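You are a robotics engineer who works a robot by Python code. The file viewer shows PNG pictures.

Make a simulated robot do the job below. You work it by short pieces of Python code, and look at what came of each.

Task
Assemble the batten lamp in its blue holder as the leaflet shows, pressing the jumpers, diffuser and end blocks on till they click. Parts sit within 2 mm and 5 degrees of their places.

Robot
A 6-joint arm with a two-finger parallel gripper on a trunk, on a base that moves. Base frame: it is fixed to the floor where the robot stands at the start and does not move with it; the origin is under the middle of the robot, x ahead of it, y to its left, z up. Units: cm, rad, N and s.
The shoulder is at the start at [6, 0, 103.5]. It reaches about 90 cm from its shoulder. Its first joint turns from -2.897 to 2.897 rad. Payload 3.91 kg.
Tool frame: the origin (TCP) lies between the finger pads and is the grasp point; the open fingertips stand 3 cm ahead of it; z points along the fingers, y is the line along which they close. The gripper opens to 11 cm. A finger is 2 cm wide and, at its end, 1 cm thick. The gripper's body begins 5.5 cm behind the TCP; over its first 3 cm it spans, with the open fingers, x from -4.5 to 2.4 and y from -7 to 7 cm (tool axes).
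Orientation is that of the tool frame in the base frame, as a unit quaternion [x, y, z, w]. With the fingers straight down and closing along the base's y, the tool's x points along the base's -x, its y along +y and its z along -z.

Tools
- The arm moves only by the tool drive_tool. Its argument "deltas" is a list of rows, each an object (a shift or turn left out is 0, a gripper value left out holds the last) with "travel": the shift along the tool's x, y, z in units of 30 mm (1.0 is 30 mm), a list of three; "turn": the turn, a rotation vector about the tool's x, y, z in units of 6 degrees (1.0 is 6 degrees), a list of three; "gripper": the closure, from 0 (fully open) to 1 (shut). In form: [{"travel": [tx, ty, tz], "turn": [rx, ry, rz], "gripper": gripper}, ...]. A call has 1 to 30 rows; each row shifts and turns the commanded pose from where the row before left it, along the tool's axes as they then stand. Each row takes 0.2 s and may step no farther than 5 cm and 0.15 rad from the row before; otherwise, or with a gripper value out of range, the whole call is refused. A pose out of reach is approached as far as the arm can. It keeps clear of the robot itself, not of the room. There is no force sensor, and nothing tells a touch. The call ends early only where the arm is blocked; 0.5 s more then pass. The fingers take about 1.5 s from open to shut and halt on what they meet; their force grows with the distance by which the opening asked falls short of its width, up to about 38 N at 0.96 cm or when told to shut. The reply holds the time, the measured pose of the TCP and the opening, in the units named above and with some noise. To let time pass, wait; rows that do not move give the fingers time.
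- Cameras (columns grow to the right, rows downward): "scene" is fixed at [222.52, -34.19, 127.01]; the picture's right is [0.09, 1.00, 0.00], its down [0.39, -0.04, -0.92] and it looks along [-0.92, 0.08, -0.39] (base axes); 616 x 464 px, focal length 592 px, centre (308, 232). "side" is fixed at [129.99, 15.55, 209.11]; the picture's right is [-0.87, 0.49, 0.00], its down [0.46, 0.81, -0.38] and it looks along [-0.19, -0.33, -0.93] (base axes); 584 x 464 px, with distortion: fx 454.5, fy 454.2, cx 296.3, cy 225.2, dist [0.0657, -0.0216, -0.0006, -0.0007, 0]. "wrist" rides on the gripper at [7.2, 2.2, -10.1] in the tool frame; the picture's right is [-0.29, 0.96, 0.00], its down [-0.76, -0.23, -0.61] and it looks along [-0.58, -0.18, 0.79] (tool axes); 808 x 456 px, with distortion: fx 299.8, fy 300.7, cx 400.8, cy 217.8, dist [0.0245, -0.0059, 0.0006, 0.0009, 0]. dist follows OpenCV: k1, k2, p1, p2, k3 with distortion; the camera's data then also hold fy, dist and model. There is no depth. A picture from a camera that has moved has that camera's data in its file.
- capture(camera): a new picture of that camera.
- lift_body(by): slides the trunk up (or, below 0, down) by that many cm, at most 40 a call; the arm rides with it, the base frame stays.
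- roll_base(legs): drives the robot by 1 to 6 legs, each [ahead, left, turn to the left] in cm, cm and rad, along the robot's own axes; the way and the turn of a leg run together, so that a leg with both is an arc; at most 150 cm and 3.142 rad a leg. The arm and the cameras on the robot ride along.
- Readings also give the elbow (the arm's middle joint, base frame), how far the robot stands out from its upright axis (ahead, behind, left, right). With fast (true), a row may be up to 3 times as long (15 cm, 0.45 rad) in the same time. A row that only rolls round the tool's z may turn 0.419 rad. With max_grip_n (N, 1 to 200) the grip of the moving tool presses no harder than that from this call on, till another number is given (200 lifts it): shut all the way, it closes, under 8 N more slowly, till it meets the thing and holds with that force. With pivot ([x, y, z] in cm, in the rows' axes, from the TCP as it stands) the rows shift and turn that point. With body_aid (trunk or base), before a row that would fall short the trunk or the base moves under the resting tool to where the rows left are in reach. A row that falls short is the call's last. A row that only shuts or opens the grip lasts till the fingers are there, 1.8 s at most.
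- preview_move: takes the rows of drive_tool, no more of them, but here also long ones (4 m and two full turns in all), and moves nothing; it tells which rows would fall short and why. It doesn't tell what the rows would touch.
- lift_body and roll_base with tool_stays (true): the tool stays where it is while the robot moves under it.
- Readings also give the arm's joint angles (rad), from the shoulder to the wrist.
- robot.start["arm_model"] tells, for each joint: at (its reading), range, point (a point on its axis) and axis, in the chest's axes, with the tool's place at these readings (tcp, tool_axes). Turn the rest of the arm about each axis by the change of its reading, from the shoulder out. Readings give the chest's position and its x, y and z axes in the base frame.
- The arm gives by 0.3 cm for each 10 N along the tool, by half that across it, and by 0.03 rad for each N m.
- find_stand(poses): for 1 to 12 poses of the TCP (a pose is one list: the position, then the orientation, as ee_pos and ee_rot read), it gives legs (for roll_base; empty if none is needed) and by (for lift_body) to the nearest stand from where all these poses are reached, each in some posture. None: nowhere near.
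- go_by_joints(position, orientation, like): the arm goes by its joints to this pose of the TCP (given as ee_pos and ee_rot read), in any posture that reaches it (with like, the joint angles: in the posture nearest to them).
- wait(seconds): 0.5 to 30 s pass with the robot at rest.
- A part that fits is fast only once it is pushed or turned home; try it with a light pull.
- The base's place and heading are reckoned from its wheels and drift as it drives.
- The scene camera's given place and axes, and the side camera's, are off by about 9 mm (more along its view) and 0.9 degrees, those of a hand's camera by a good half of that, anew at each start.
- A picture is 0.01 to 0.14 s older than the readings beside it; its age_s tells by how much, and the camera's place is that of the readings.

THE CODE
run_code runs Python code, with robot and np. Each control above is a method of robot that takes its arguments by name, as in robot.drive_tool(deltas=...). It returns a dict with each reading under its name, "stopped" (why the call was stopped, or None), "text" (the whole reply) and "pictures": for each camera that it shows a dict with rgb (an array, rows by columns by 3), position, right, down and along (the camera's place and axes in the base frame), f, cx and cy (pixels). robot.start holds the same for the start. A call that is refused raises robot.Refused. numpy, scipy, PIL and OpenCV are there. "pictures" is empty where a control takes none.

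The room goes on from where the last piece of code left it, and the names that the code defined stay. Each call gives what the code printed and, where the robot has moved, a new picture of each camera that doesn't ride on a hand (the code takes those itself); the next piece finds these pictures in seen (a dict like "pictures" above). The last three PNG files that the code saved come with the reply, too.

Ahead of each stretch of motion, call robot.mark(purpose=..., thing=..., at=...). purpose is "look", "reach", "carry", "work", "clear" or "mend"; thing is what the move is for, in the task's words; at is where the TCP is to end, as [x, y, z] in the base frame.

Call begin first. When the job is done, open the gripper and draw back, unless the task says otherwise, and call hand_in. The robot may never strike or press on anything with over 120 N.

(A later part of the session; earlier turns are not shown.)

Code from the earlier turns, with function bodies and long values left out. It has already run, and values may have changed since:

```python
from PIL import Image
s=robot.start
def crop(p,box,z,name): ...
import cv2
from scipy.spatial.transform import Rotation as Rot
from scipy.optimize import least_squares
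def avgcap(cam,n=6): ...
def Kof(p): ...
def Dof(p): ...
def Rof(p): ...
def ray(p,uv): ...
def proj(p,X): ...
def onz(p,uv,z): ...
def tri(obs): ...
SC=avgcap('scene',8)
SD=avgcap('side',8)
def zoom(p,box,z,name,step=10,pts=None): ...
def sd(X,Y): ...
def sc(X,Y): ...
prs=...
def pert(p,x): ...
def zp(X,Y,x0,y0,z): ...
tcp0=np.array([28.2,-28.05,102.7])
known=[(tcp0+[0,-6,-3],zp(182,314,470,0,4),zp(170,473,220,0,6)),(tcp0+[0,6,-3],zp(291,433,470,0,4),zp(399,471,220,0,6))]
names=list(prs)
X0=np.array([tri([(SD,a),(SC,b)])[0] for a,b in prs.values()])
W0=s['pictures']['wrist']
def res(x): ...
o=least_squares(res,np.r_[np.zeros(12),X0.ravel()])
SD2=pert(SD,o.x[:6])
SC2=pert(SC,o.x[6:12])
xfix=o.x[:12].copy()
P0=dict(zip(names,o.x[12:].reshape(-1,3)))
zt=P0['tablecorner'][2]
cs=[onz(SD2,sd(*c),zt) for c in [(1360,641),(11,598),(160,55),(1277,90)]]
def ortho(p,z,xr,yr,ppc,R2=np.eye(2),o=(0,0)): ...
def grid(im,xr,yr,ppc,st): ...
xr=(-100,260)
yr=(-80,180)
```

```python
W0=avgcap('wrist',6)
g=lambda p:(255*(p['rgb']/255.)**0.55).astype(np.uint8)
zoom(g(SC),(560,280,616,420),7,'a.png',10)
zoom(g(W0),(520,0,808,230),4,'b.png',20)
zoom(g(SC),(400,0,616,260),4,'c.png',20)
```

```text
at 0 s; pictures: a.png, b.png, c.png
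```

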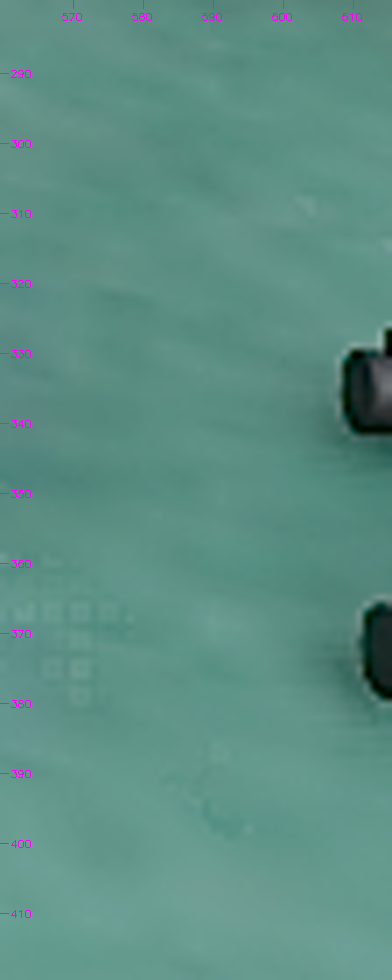

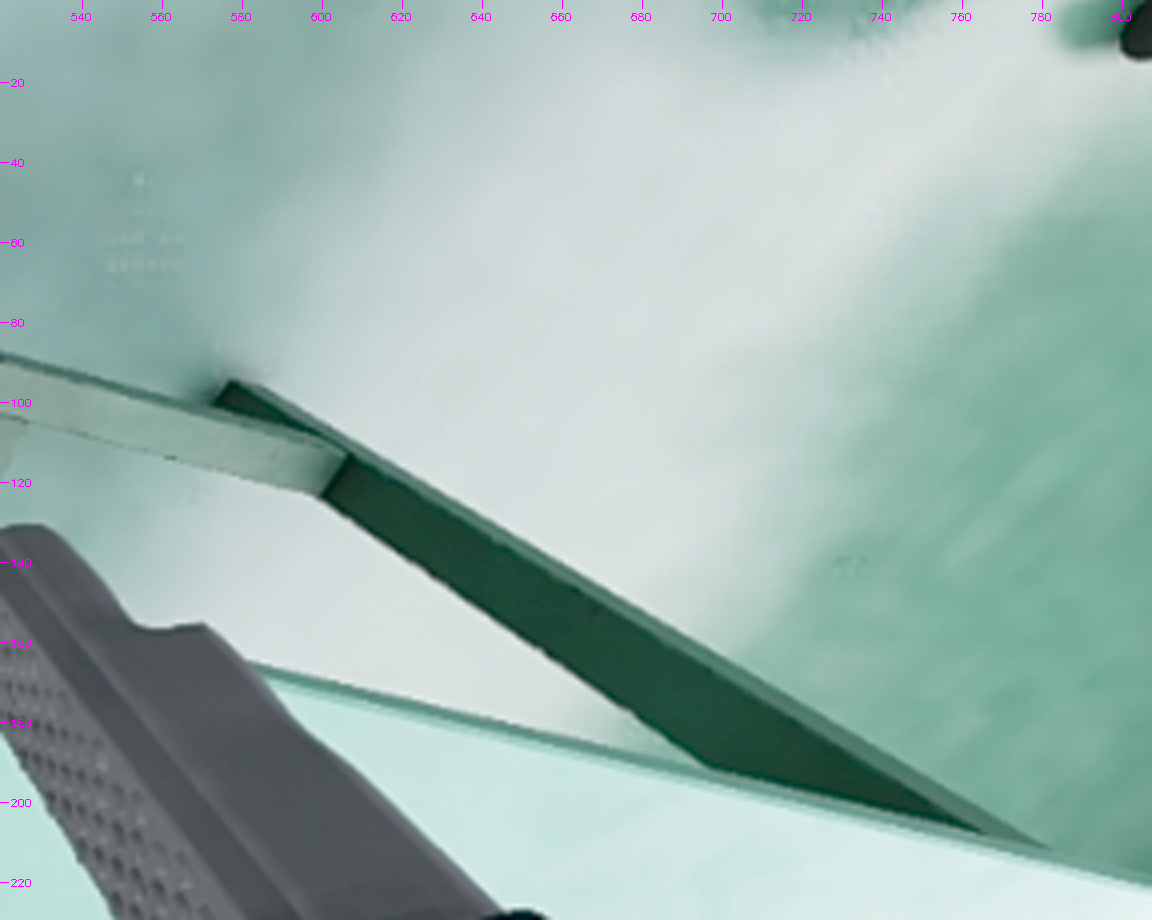

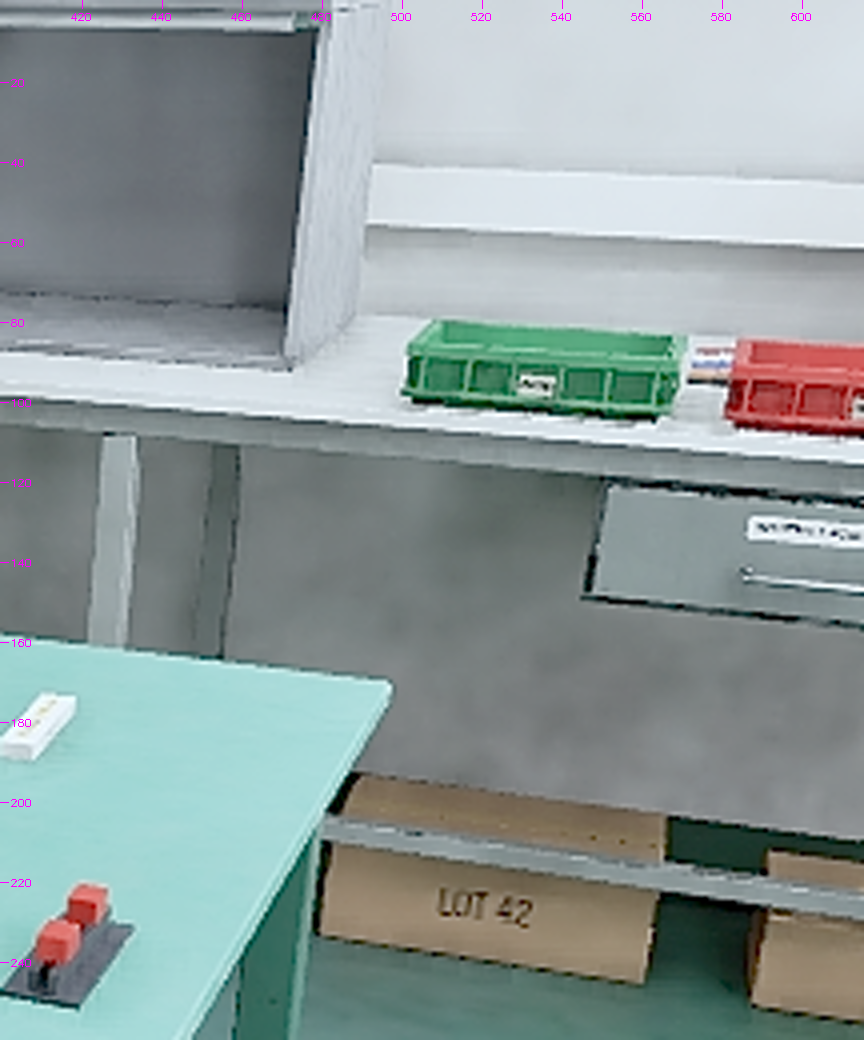

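```python
cs_=[robot.capture(camera='wrist') for _ in range(20)]
print(cs_[0]['text']); print(cs_[0]['taken'])
P=np.array([c['pictures']['wrist']['position'] for c in cs_]); print(P.mean(0),P.std(0))
Rs=Rot.from_matrix([Rof(c['pictures']['wrist']) for c in cs_]); print((Rs*Rs.mean().inv()).as_rotvec().std(0)*1000)
print(Rs.mean().as_matrix())
print(open('now.json').read()[:1500])
xr=(55,90);yr=(-20,15)
Image.fromarray(grid(ortho(SD2,82.2,xr,yr,25),xr,yr,25,5)).save('a.png')
zoom(SC,(325,155,430,198),12,'b.png',10)
zoom(SD,(405,215,465,305),11,'c.png',10)
```

```text
taken

[ 21.06 -25.81 112.63] [0. 0. 0.]
[0. 0. 0.]
[[ 0.29   0.76   0.581]
 [ 0.957 -0.231 -0.176]
 [ 0.001  0.607 -0.795]]
{"scene": "pics/001_scene", "side": "pics/001_side"}
at 0 s; pictures: a.png, b.png, c.png
```

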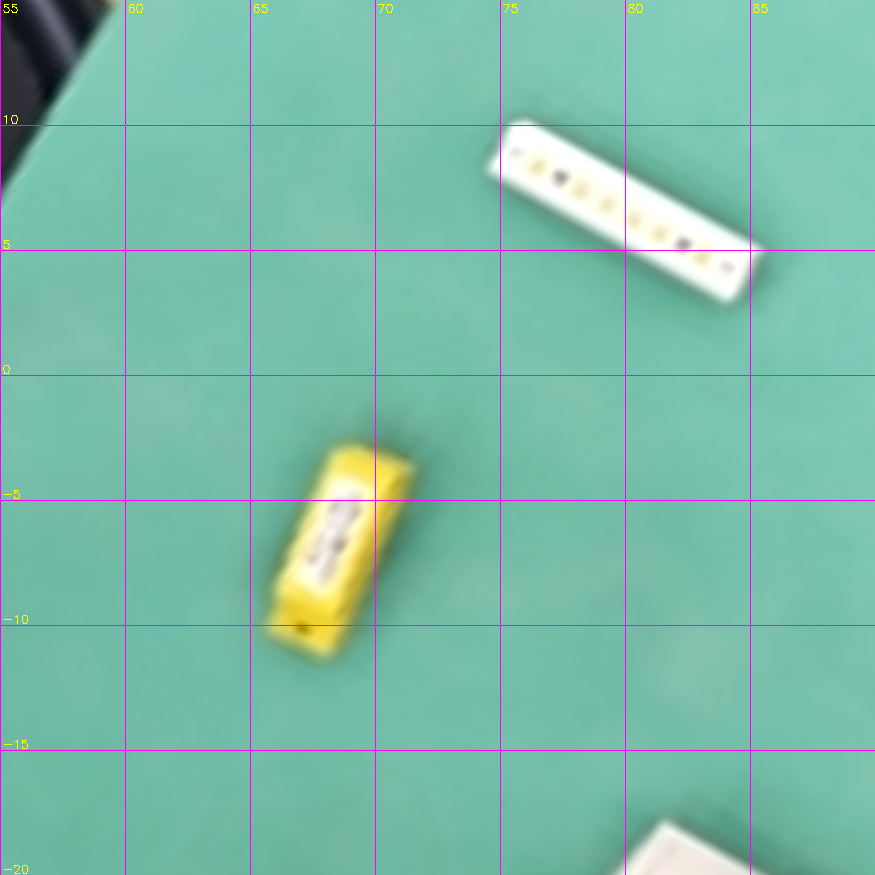

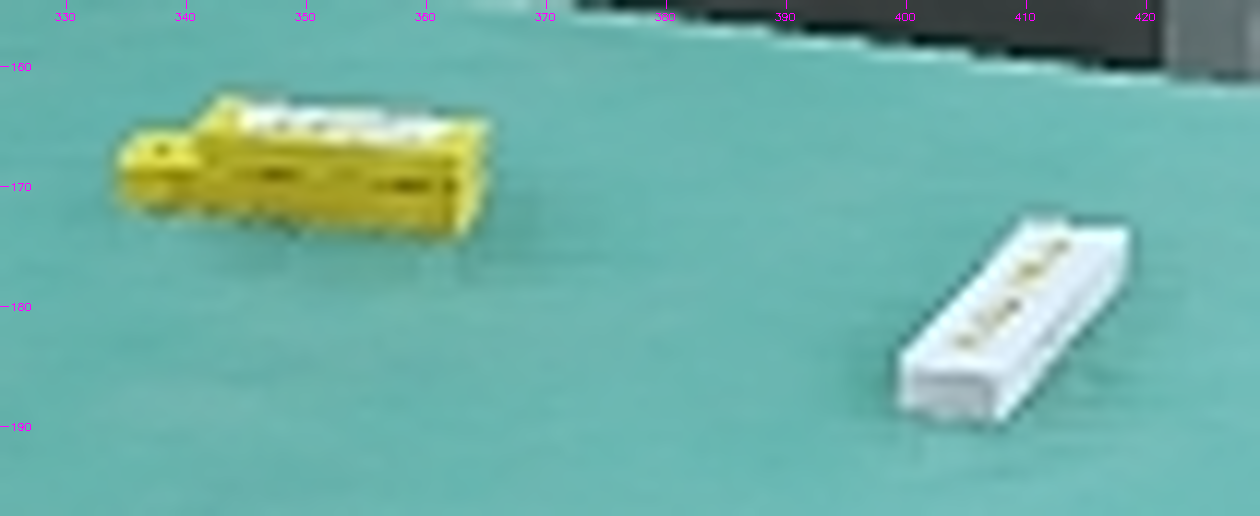

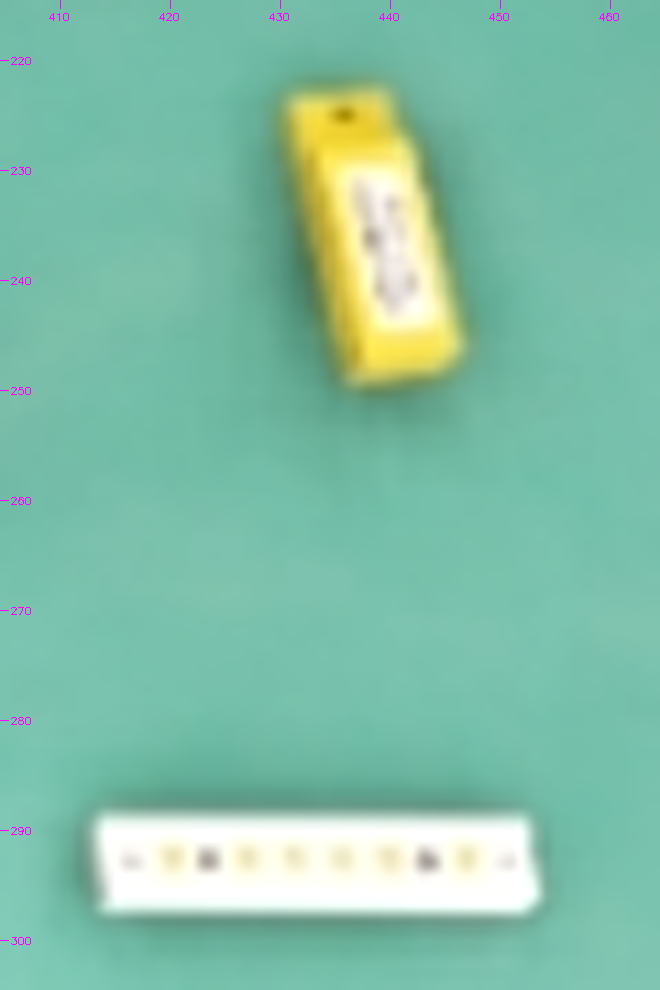

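```python
from scipy.spatial.transform import Slerp
import pickle
R0=Rot.from_matrix(np.diag([-1.,1,-1]))
def Ryaw(deg,tilt=0): return Rot.from_euler('z',deg,degrees=True)*R0*Rot.from_euler('y',tilt,degrees=True)
class St: pass
st=St(); st.p=np.array([28.15,-28.05,102.65]); st.R=R0; st.g=0.; st.last=s; st.log=[]
def gv(w): return float(np.clip(1-w/11.,0,1))
def plan(wps,v=20,w=0.65,blend=4,g=None,gspan=(0,1),p0=None,Rs0=None,acc=0.5,nmin=2):
    P=[st.p if p0 is None else p0]+[np.array(a,float) for a,b in wps]; R=[st.R if Rs0 is None else Rs0]
    for a,b in wps: R.append(R[-1] if b is None else b)
    T=[0]
    for i in range(1,len(P)):
        T.append(T[-1]+max(np.linalg.norm(P[i]-P[i-1])/v,(R[i-1].inv()*R[i]).magnitude()/w,1e-3))
    T=np.array(T); P=np.array(P); sl=Slerp(T,Rot.concatenate(R))
    lin=lambda t:np.array([np.interp(t,T,P[:,k]) for k in range(3)])
    def pos(t):
        for i in range(1,len(P)-1):
            h=min(blend/v,(T[i]-T[i-1])*.5,(T[i+1]-T[i])*.5)
            if abs(t-T[i])<h:
                u=(t-T[i]+h)/(2*h); return (1-u)**2*lin(T[i]-h)+2*u*(1-u)*P[i]+u*u*lin(T[i]+h)
        return lin(t)
    n=max(int(np.ceil((T[-1]+acc)/0.2)),nmin); tt=np.linspace(0,n*0.2,n*20+1); ta=min(acc,n*0.1)
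    vel=np.minimum(1,np.minimum(tt,tt[-1]-tt)/ta); cum=np.r_[0,np.cumsum((vel[1:]+vel[:-1])/2)]; ts=(cum/cum[-1]*T[-1])[20::20]
    rows=[];p=P[0];r=R[0]
    for i,t in enumerate(ts):
        t=min(t,T[-1]); p2=pos(t); r2=sl(t)
        row={'travel':(r.inv().apply(p2-p)/3).tolist(),'turn':((r.inv()*r2).as_rotvec()/np.radians(6)).tolist()}
        if g is not None:
            f=np.clip(((i+1)/n-gspan[0])/(gspan[1]-gspan[0]),0,1); row['gripper']=float(st.g+(g-st.g)*f)
        rows.append(row);p=p2;r=r2
    return rows,p,r
def rep(r):
    st.last=r; st.log.append((st.p.copy(),st.R,{k:v for k,v in r.items() if k!='pictures'}))
    e=np.array(r['ee_pos'])-st.p; er=(Rot.from_quat(r['ee_rot'])*st.R.inv()).as_rotvec()
    print('t',r['t'],'ee',r['ee_pos'],'err',e,'rerr(mrad)',(er*1000).round(1),'gap',r['finger_gap'],'stopped',r['stopped'],'q',r['joint angles'])
def go(wps,kw={},**k):
    rows,p,R=plan(wps,**k)
    for i in range(0,len(rows),30):
        r=robot.drive_tool(deltas=rows[i:i+30],**kw)
        if r['stopped']: print(r['text']); break
    st.p=p;st.R=R
    if k.get('g') is not None: st.g=k['g']
    rep(r); return r
def prev(wps,**k):
    rows,p,R=plan(wps,**k); print(len(rows),robot.preview_move(deltas=rows[:30])['text'])
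V={}
def shot(name,n=4):
    p=avgcap('wrist',n); p['cmd']=(st.p.copy(),st.R); p['read']={k:v for k,v in st.last.items() if k!='pictures'}; V[name]=p
    Image.fromarray(p['rgb']).save(name+'.png'); return p
W0['cmd']=(st.p.copy(),st.R); W0['read']={k:v for k,v in s.items() if k!='pictures'}; V['w0']=W0
prev([((56,-12.5,100),Ryaw(40)),((68.4,-6.2,93),Ryaw(67)),((68.4,-6.2,83.8),None)])
robot.mark(purpose='reach',thing='driver',at=[68.4,-6.2,83.8])
r=go([((57,-12.5,98.5),Ryaw(42))],g=gv(8.5))
print(r['text']); print(r['pictures'].keys())
shot('w1')
```

```text
17 every row is in reach
t 3.4 ee [57.16, -12.56, 98.38] err [ 0.16 -0.06 -0.12] rerr(mrad) [0.  0.  3.5] gap 8.52 stopped None q [0.241, 0.721, 0.0, 1.185, 0.0, 1.237, -0.976]
t: 3.4
ee_pos: [57.16, -12.56, 98.38]
ee_rot: [-0.36, 0.933, 0.0, 0.0]
finger_gap: 8.52
joint angles: [0.241, 0.721, 0.0, 1.185, 0.0, 1.237, -0.976]
elbow: [27.28, -5.14, 132.38]
joints allow a turn about the tool's z of: [3.84, -1.92]
trunk travel left (down, up): [-47.5, 11.5]
robot x, y, heading: [-0.07, -0.21, -0.001]
stands out: [62.6, 29.6, 29.6, 29.6]
chest position: [0.15, -0.0, 103.46]
chest axes: [[1.0, 0.0, -0.0009], [0.0, 1.0, -0.0001], [0.0009, 0.0001, 1.0]]
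dict_keys([])
at 3 s; pictures: scene, side, w1.png
```

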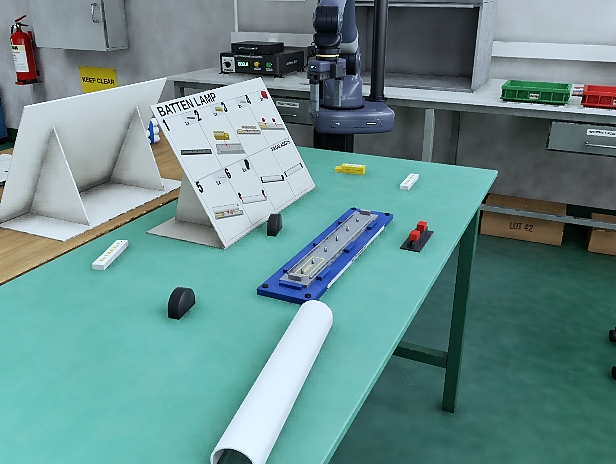

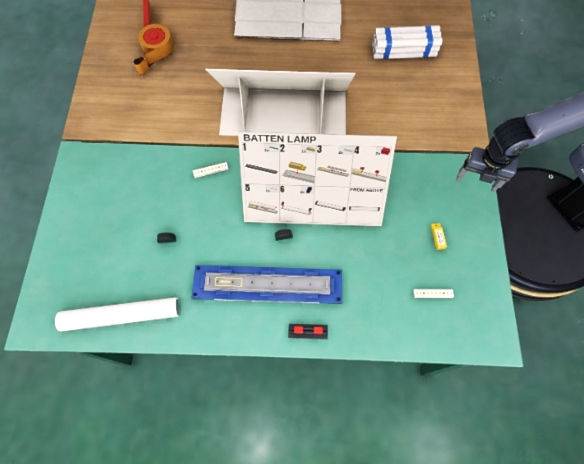

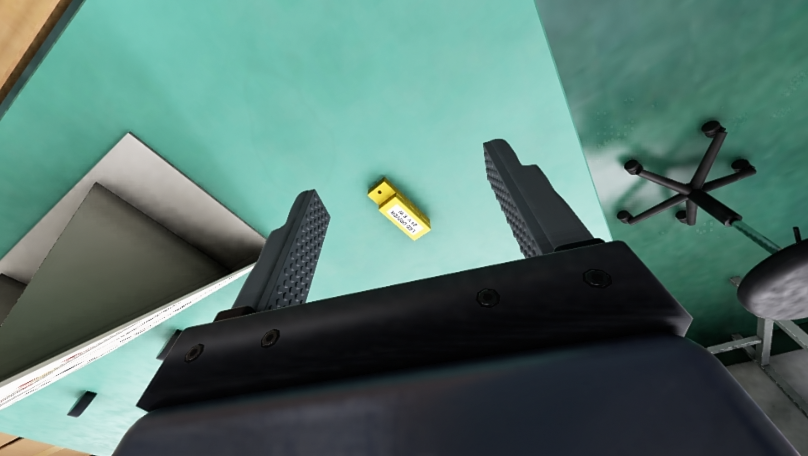

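```python
W1=V['w1']
xr=(-50,260);yr=(-20,260)
im=ortho(W1,0,xr,yr,3.5); im=(255*(im/255.)**0.6).astype(np.uint8)
Image.fromarray(grid(im,xr,yr,3.5,50)).save('a.png')
zoom(g(W1),(580,60,808,420),3.5,'b.png',20)
zoom(W1,(350,165,450,255),10,'c.png',10)
for c in [(712,128),(632,166),(624,216),(683,216),(741,166)]: print(onz(W1,c,2.5))
print(onz(W1,(397,214),82.3))
```

```text
[ 40.289 101.695   2.5  ]
[62.666 89.177  2.5  ]
[ 81.274 106.594   2.5  ]
[ 70.557 129.22    2.5  ]
[ 45.282 126.371   2.5  ]
[68.182 -7.672 82.3  ]
at 3 s; pictures: a.png, b.png, c.png
```

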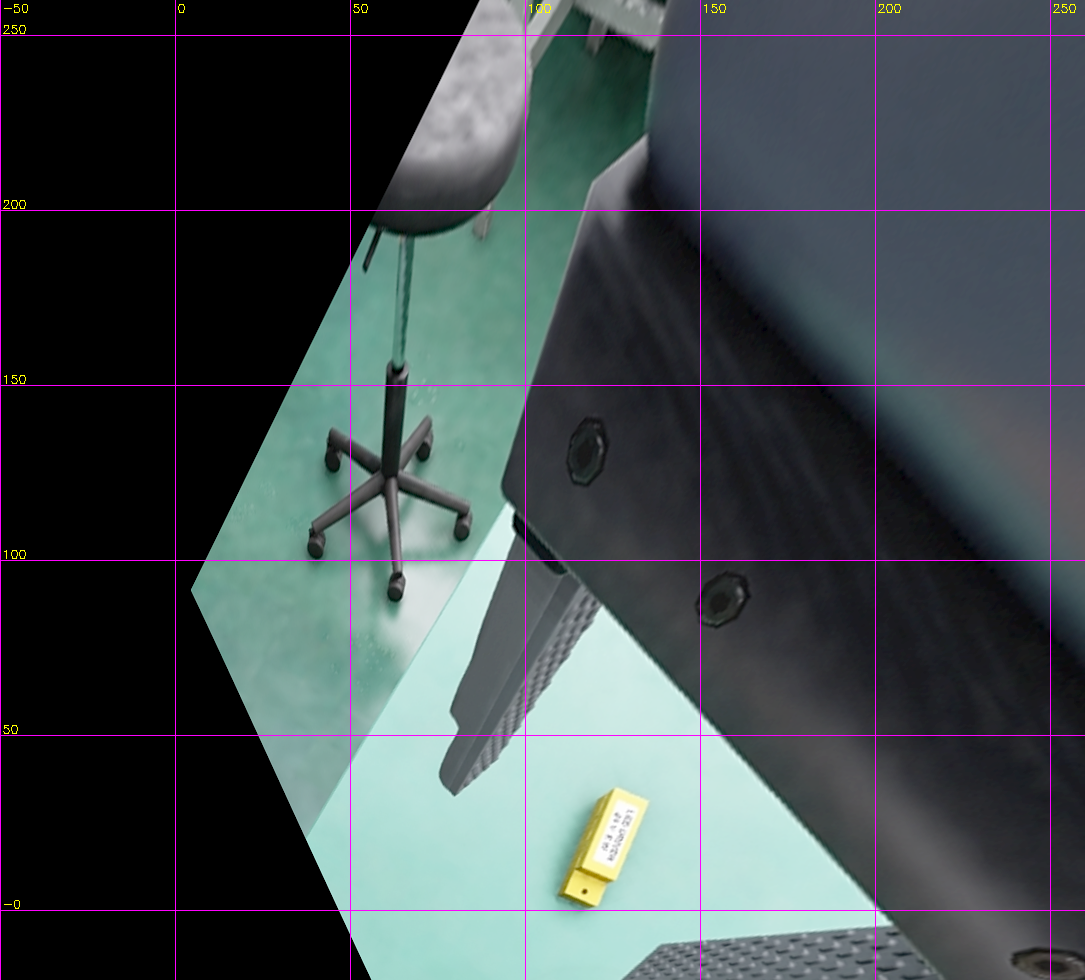

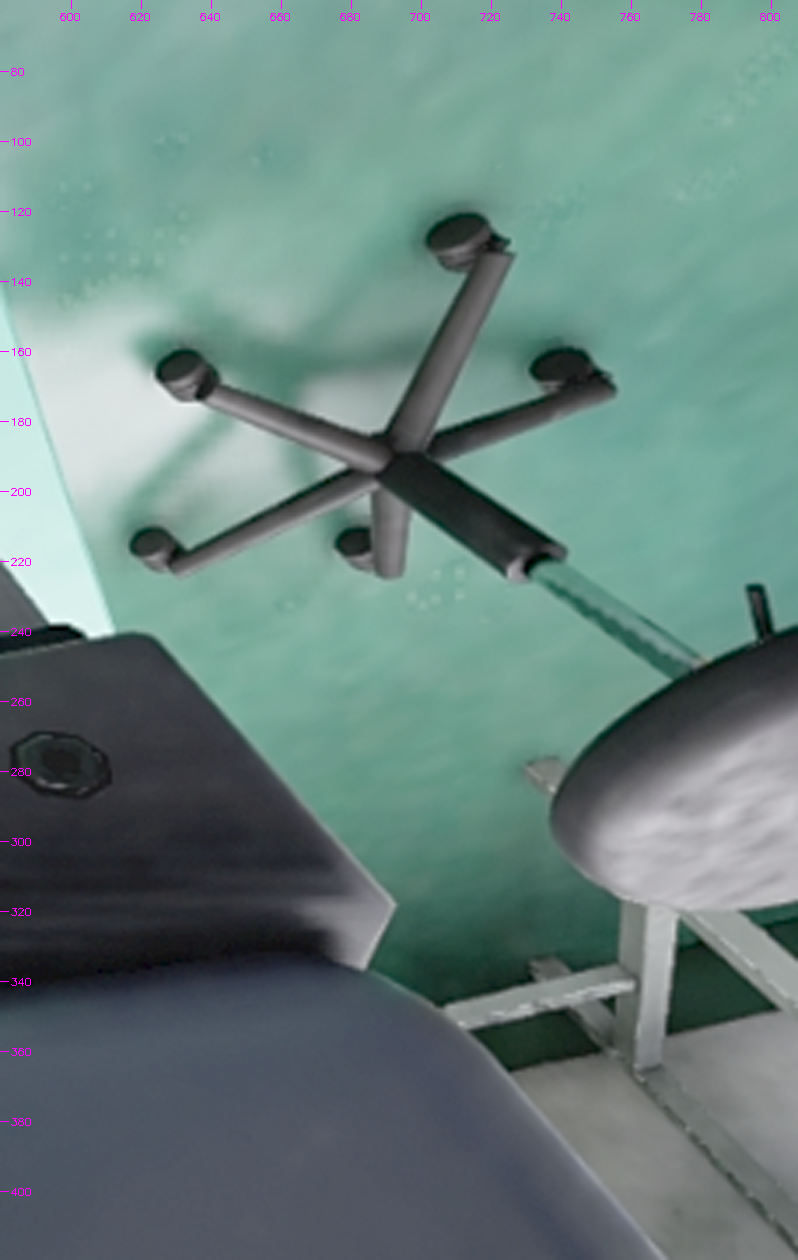

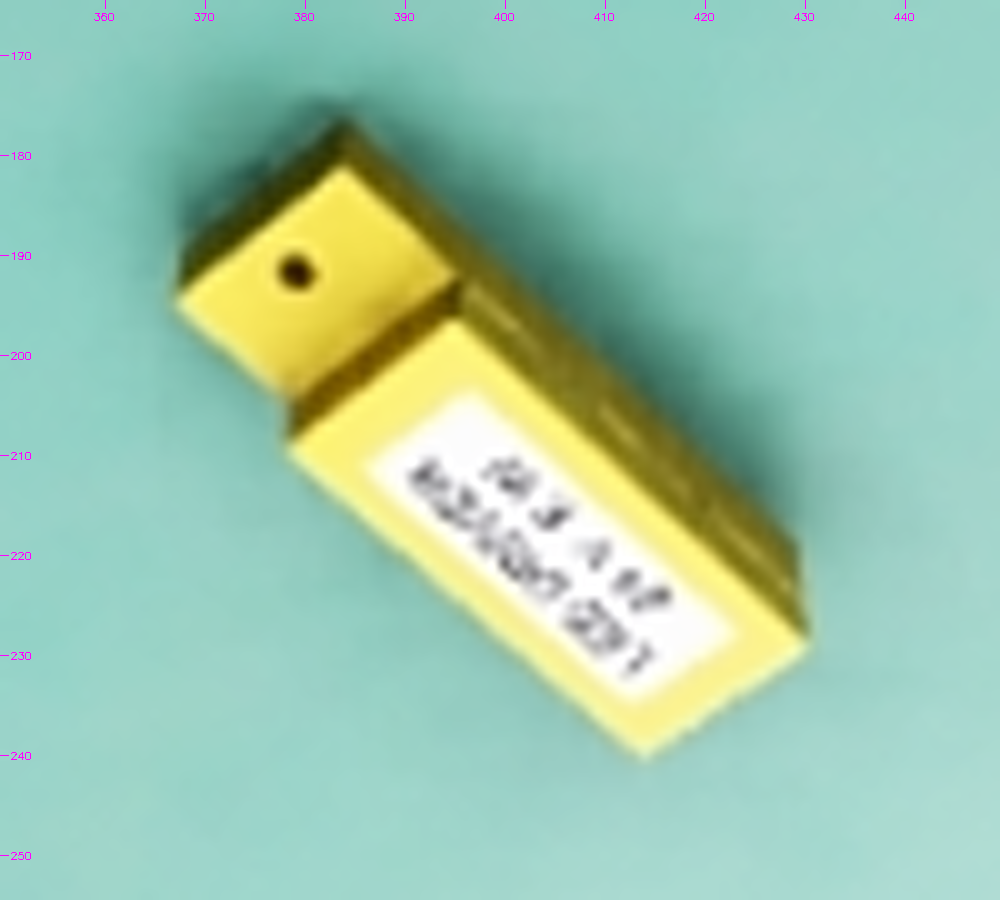

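```python
c=[zp(*q,350,165,10) for q in [(287,449),(455,316),(811,645),(645,763)]]
T=onz(W1,c,82.3); print(T,T.mean(0)); d=(T[2]+T[3]-T[0]-T[1]); print(np.degrees(np.arctan2(d[1],d[0])))
r=go([((67.5,-7.2,93.5),Ryaw(65)),((68.4,-6.9,90.5),Ryaw(67))],g=gv(6.0))
shot('w2')
```

```text
[[68.491 -9.753 82.3  ]
 [66.168 -8.826 82.3  ]
 [68.479 -3.342 82.3  ]
 [70.873 -4.237 82.3  ]] [68.503 -6.54  82.3  ]
66.89265899895692
t 5.1 ee [68.39, -6.91, 90.42] err [-0.01 -0.01 -0.08] rerr(mrad) [-1.1  1.7 -2.8] gap 6.02 stopped None q [0.11, 1.098, 0.0, 0.738, -0.002, 1.304, -1.278]
at 5 s; pictures: scene, side, w2.png
```

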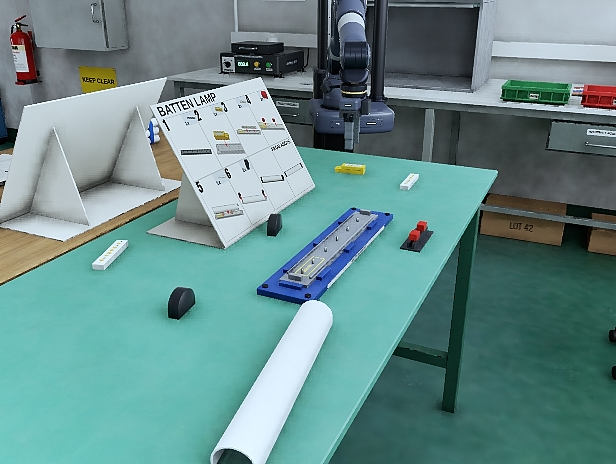

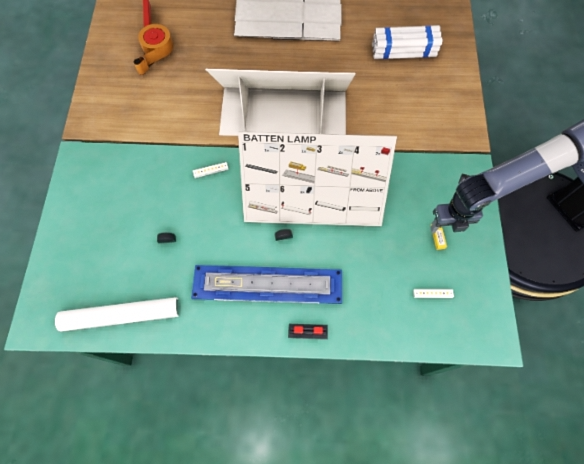

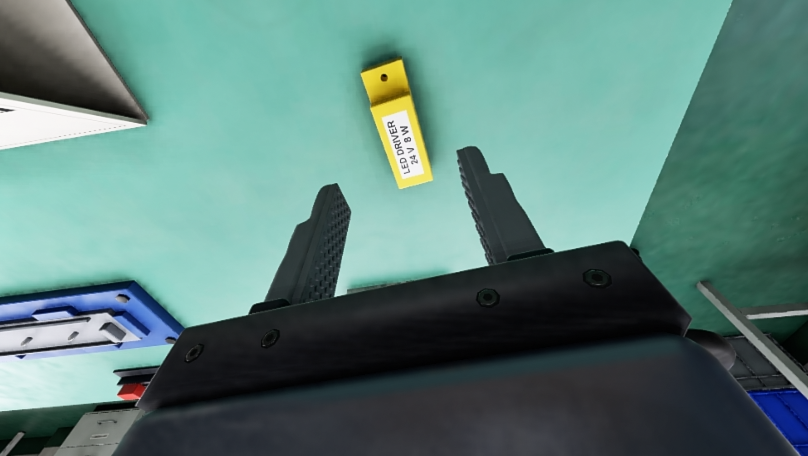

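```python
W2=V['w2']
zoom(W2,(345,45,450,200),7,'a.png',10)
def mosaic(items,z,name,half=22,gam=0.6):
    ims=[]
    for p,(u,v) in items:
        a=(255*(p['rgb']/255.)**gam).astype(np.uint8)
        ims.append(zoom(a,(u-half,v-half,u+half,v+half),z,'tmp.jpg',10))
    n=3; 
    while len(ims)%n: ims.append(np.zeros_like(ims[0]))
    Image.fromarray(np.vstack([np.hstack(ims[i:i+n]) for i in range(0,len(ims),n)])).save(name)
mosaic([(W0,(292,208)),(W1,(312,202)),(W2,(332,196)),(W0,(525,143)),(W1,(497,151)),(W2,(470,158))],10,'b.png')
```

```text
at 5 s; pictures: a.png, b.png
```

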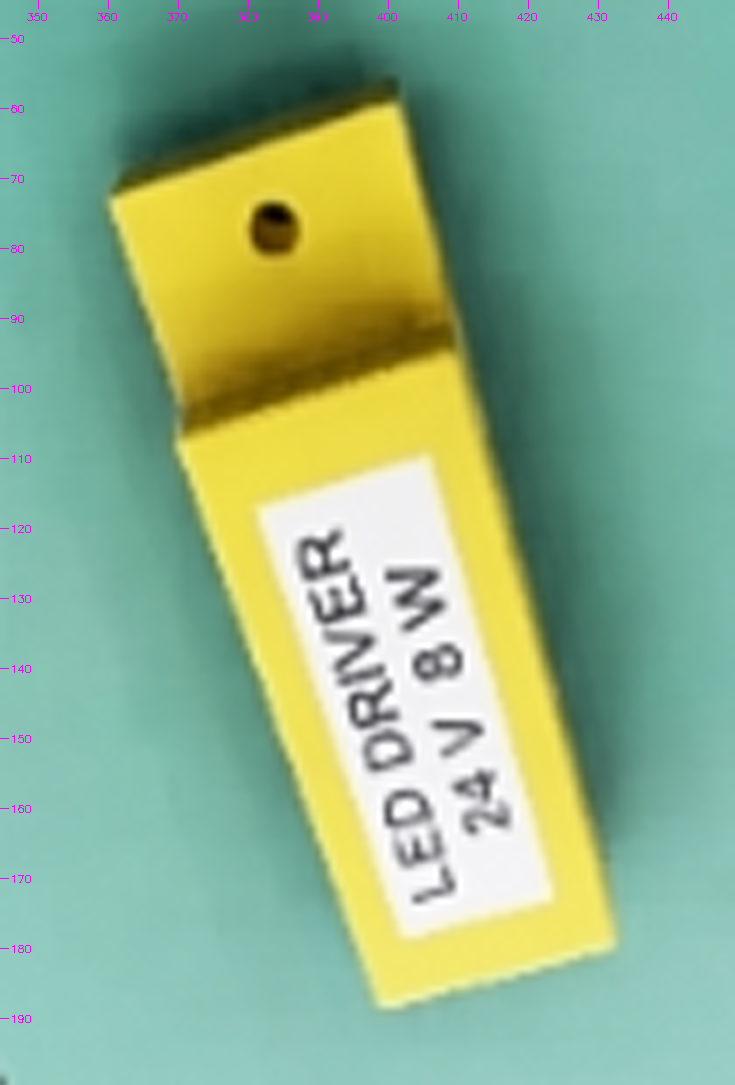

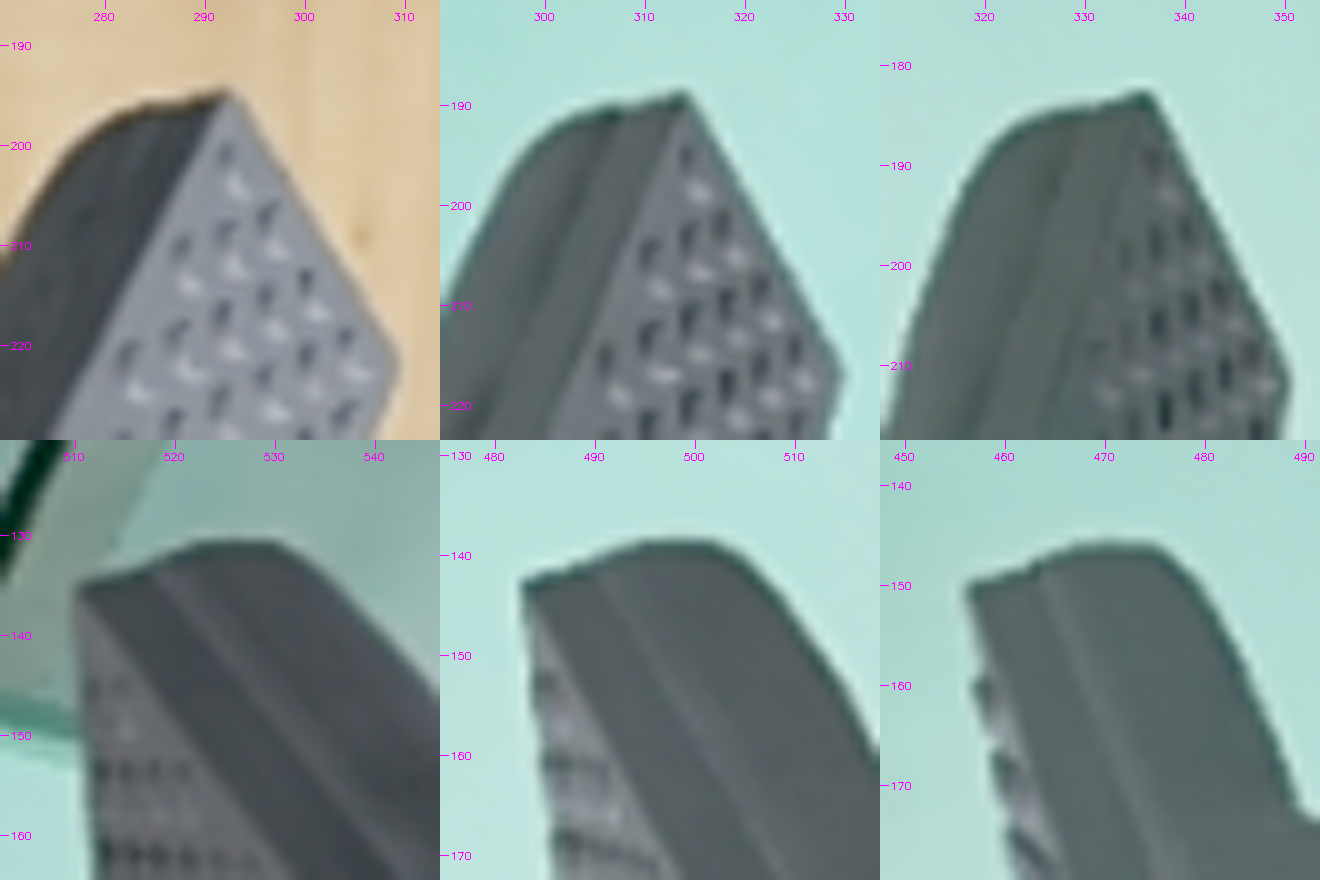

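```python
for k,p in V.items():
    R=Rot.from_quat(p['read']['ee_rot']); print(k,R.inv().apply(p['position']-np.array(p['read']['ee_pos'])),R.inv().apply(p['position']-p['cmd'][0]),(R.inv()*Rot.from_matrix(Rof(p))).as_rotvec(),(p['cmd'][1].inv()*Rot.from_matrix(Rof(p))).as_rotvec())
Mn_t=np.array([7.2,2.2,-10.1]); Mn_R=R0.inv()*Rot.from_matrix(Rof(W0))
KW={k:W0[k] for k in ('f','fy','cx','cy','dist')}
def camfrom(p,R,mx,rgb=None):
    M=(R*Rot.from_rotvec(mx[3:6])*Mn_R).as_matrix()
    q=dict(KW); q['position']=np.array(p)+R.apply(Mn_t+mx[:3]); q['right'],q['down'],q['along']=M.T; q['rgb']=rgb; return q
I3=Rot.identity()
fing=[((1,-5.5,3),(292.3,194.4)),((-1,-5.5,3),(309.6,222.1)),((1,5.5,3),(510,134.7)),
((1,-4.25,3),(314.2,188.5)),((-1,-4.25,3),(330.2,216.7)),((1,4.25,3),(482.6,142.7)),
((1,-3,3),(336.5,182.5)),((-1,-3,3),(350.8,211.4)),((1,3,3),(456,149.9))]
C=camfrom([0,0,0],I3,np.zeros(6))
for X,uv in fing: print(X,proj(C,X)-uv)
def rf(x):
    C=camfrom([0,0,0],I3,x[:6]); r=[]
    for X,uv in fing: r+=list((proj(C,np.array(X)*[x[6],1,1]+[0,np.sign(X[1])*x[7],0])-uv)/0.3)
    return np.r_[r,x[:3]/0.4,x[3:6]/0.007,(x[6]-1)/0.1,x[7]/0.1]
o=least_squares(rf,np.r_[np.zeros(6),1,0]); print(o.x,o.fun)
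```

```text
w0 [ 7.204  2.245 -9.876] [ 7.094  2.246 -9.976] [-0.449 -0.607  1.788] [-0.45  -0.605  1.79 ]
w1 [  7.102   2.35  -10.08 ] [ 7.024  2.198 -9.96 ] [-0.449 -0.608  1.791] [-0.449 -0.607  1.788]
w2 [  7.009   2.143 -10.216] [  7.022   2.148 -10.136] [-0.447 -0.606  1.789] [-0.446 -0.604  1.792]
(1, -5.5, 3) [-0.505 -5.271]
(-1, -5.5, 3) [ 0.494 -3.231]
(1, 5.5, 3) [ 1.991 -6.992]
(1, -4.25, 3) [-0.185 -5.511]
(-1, -4.25, 3) [ 0.739 -3.154]
(1, 4.25, 3) [ 1.017 -7.01 ]
(1, -3, 3) [ 0.334 -5.83 ]
(-1, -3, 3) [ 1.512 -3.313]
(1, 3, 3) [ 0.264 -6.531]
[ 0.344  0.12  -0.145 -0.001 -0.    -0.002  0.956  0.074] [ 0.57   0.082 -0.249 -0.459  0.467  0.606 -0.     0.098 -0.698  0.345 -0.231 -0.693 -0.018 -0.099  0.527  0.387 -0.397 -0.253  0.861  0.299 -0.364 -0.085
 -0.068 -0.269 -0.445  0.735]
at 5 s; pictures: none, as the robot has not moved
```

```python
def vpose(name):
    p=V[name]; cp,cR=p['cmd']; rd=p['read']
    p1=np.array(rd['ee_pos']); p2=p['position']-cR.apply(Mn_t)
    return cp,cR,p1,p2,Rot.from_quat(rd['ee_rot']),Rot.from_matrix(Rof(p))*Mn_R.inv()
def vprior(name,d,sc_=0.06):
    cp,cR,p1,p2,R1,R2=vpose(name); P=cp+d[:3]; R=Rot.from_rotvec(d[3:6])*cR
    return P,R,np.r_[d[:3]/sc_,d[3:6]/0.002,(P-p1)/0.09,(P-p2)/0.12,(R*R1.inv()).as_rotvec()/0.002,(R*R2.inv()).as_rotvec()/0.002]
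def fingres(mx,fx):
    C=camfrom([0,0,0],I3,mx); X=np.array([f[0] for f in fing],float); uv=np.array([f[1] for f in fing])
    X=X*[fx[0],1,1]; X[:,1]+=np.sign(X[:,1])*fx[1]
    return np.r_[((proj(C,X)-uv)/0.3).ravel(),mx[:3]/0.4,mx[3:6]/0.007,(fx[0]-1)/0.1,fx[1]/0.1]
# driver frame: x toward the tab, origin body centre on its underside
def drvpts(m):
    Lb,Wd,H,Lt,Ht,hx,ll,lw=m; a=Lb/2;b=Wd/2
    return dict(A=(a,b,H),B=(a,-b,H),C=(-a,-b,H),D=(-a,b,H),E=(a+Lt,b,Ht),F=(a+Lt,-b,Ht),F0=(a+Lt,-b,0),E0=(a+Lt,b,0),C0=(-a,-b,0),hole=(hx,0,Ht),
      l1=(ll/2,lw/2,H),l2=(ll/2,-lw/2,H),l3=(-ll/2,-lw/2,H),l4=(-ll/2,lw/2,H))
od={'w1':{k:zp(*v,350,165,10) for k,v in dict(A=(287,449),B=(455,316),C=(811,645),D=(645,763),E=(173,302),F=(344,164),F0=(346,116),E0=(180,252),C0=(800,541),hole=(297,272),l1=(363,467),l2=(473,388),l3=(739,632),l4=(633,704)).items()},
'w2':{k:zp(*v,345,45,7) for k,v in dict(A=(175,441),B=(457,350),C=(618,944),D=(381,1010),E=(108,200),F=(401,99),F0=(399,77),hole=(274,229),l1=(256,507),l2=(430,454),l3=(555,899),l4=(402,939)).items()}}
def rd_(x):
    mx=x[:6];r=[fingres(mx,x[6:8])];m=x[8:16];pz=x[16:20];pts=drvpts(m)
    for i,v in enumerate(od):
        P,R,pr=vprior(v,x[20+6*i:26+6*i]); r.append(pr); C=camfrom(P,R,mx)
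        X=Rot.from_euler('z',pz[3]).apply([pts[k] for k in od[v]])+pz[:3]
        r.append(((proj(C,X)-np.array(list(od[v].values())))/0.35).ravel())
    return np.concatenate(r)
for sg in (1,-1):
    o=least_squares(rd_,np.r_[np.zeros(6),1,0,6,2.5*sg,2,2,1.2,4.2,4.4,1.6*sg,68.5,-6.5,80.2,np.radians(247),np.zeros(12)])
    print(o.cost,o.x[:8],o.x[8:16],o.x[16:19],np.degrees(o.x[19]),o.x[20:])
sig=np.sqrt(np.diag(np.linalg.inv(o.jac.T@o.jac))); print(sig[:20])
```

```text
18.73404153362749 [ 0.435  0.039 -0.145 -0.005 -0.006 -0.004  0.96   0.078] [6.146 2.608 1.96  1.829 1.06  4.266 4.634 1.625] [68.538 -6.298 79.899] 247.09621866298062 [ 0.061  0.028 -0.044  0.    -0.001  0.002  0.016 -0.008 -0.022 -0.002  0.001 -0.001]
18.734041533634443 [ 0.435  0.039 -0.145 -0.005 -0.006 -0.004  0.96   0.078] [6.146 2.608 1.96  1.829 1.06  4.266 4.634 1.625] [68.538 -6.298 79.899] 247.09621885476233 [ 0.061  0.028 -0.044  0.    -0.001  0.002  0.016 -0.008 -0.022 -0.002  0.001 -0.001]
[0.064 0.058 0.069 0.003 0.004 0.002 0.009 0.021 0.048 0.024 0.052 0.025 0.058 0.04  0.039 0.024 0.077 0.076 0.182 0.003]
at 5 s; pictures: none, as the robot has not moved
```

```python
MX=o.x[:6].copy(); FX=o.x[6:8].copy(); mdrv=o.x[8:16].copy()
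r=go([((68.53,-6.33,87.0),Ryaw(67.1)),((68.54,-6.30,83.9),Ryaw(67.1))],v=10,g=gv(4.6),gspan=(0,0.6))
shot('w3')
def grip(w,n=None,extra=0):
    kw={} if n is None else dict(max_grip_n=n)
    st.g=gv(w); r=robot.drive_tool(deltas=[{'gripper':st.g}]+[{}]*extra,**kw); rep(r); return r
C=camfrom(st.p,st.R,MX)
X=Rot.from_euler('z',o.x[19]).apply(list(drvpts(mdrv).values()))+o.x[16:19]
zoom(V['w3'],(320,60,500,300),4.5,'a.png',10,proj(C,X))
zoom(g(W2),(0,260,200,410),6,'b.png',10)
```

```text
t 6.9 ee [68.51, -6.2, 83.95] err [-0.03  0.1   0.05] rerr(mrad) [-0.6 -2.8 -3.4] gap 4.59 stopped None q [0.099, 1.189, 0.0, 0.768, -0.003, 1.183, -1.267]
at 7 s; pictures: scene, side, w3.png, a.png, b.png
```

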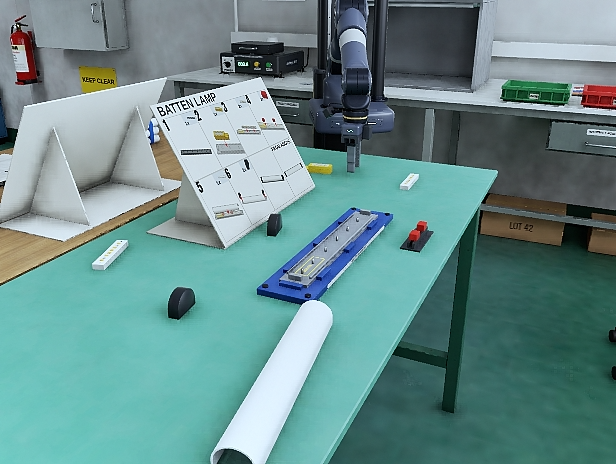

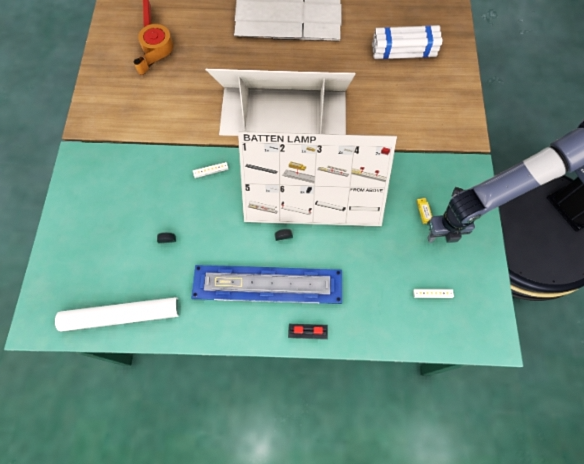

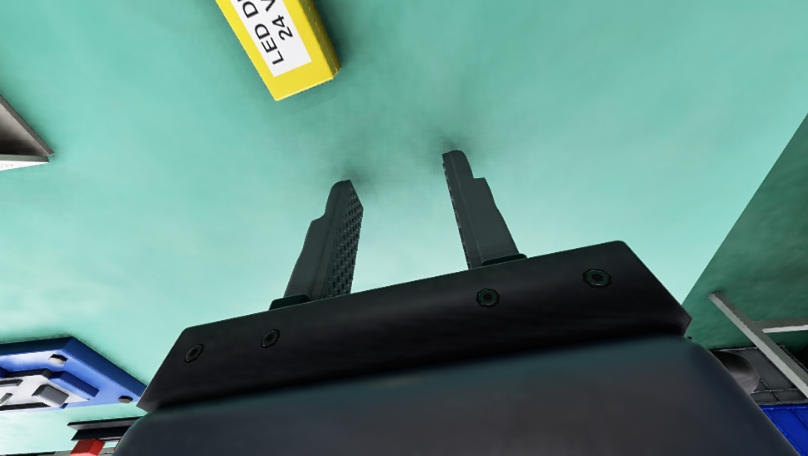

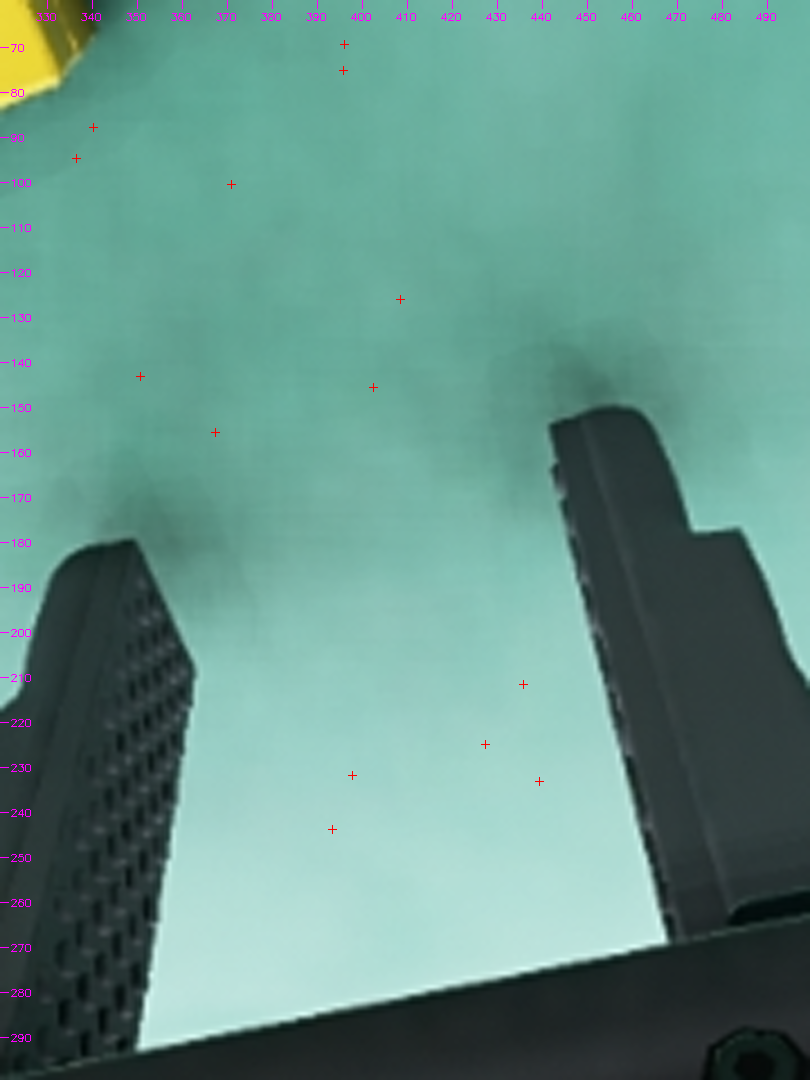

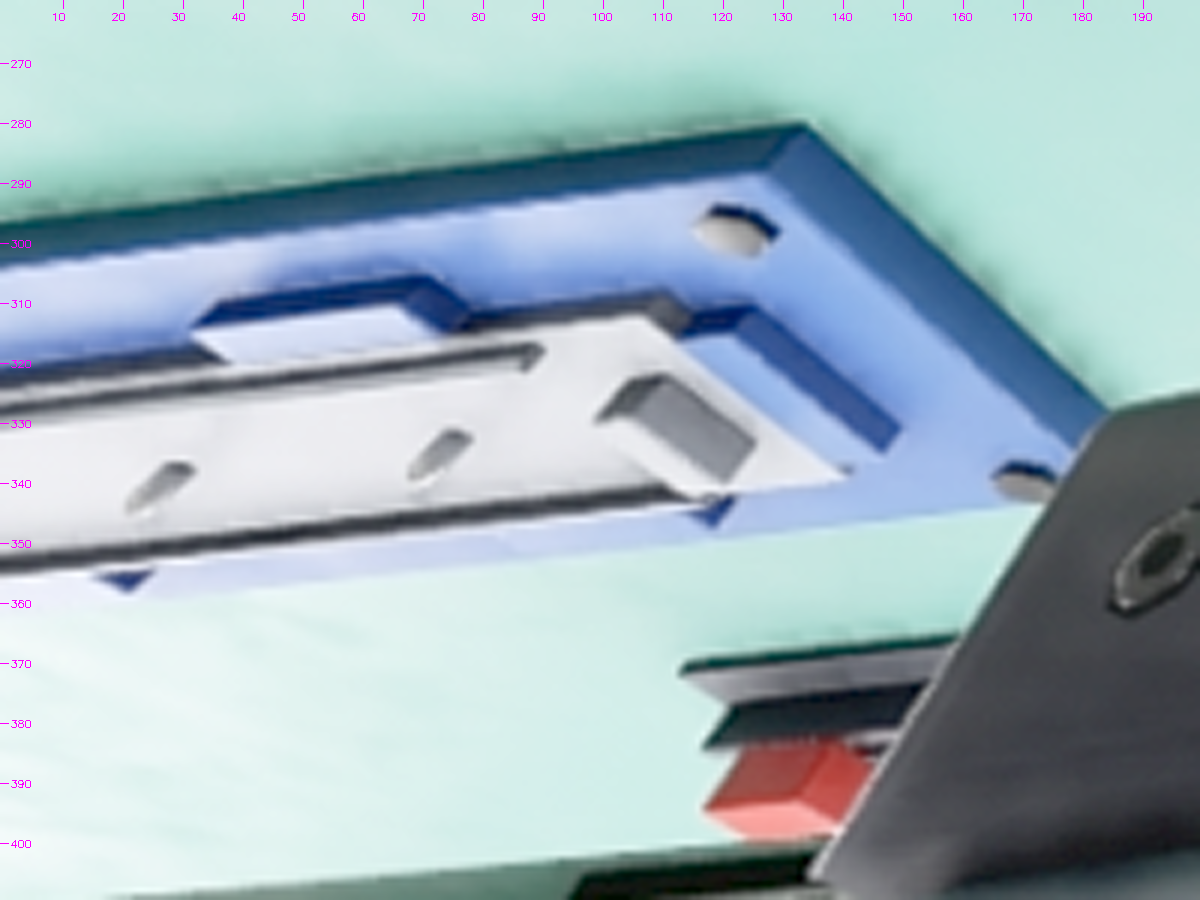

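```python
W3=shot('w3')
zoom(W3,(200,0,360,115),7,'a.png',10)
SDn=pert(avgcap('side'),xfix[:6]); SCn=pert(avgcap('scene'),xfix[6:])
xr=(55,90);yr=(-35,5)
Image.fromarray(grid(ortho(SDn,82.2,xr,yr,22),xr,yr,22,5)).save('b.png')
```

```text
at 7 s; pictures: w3.png, a.png, b.png
```

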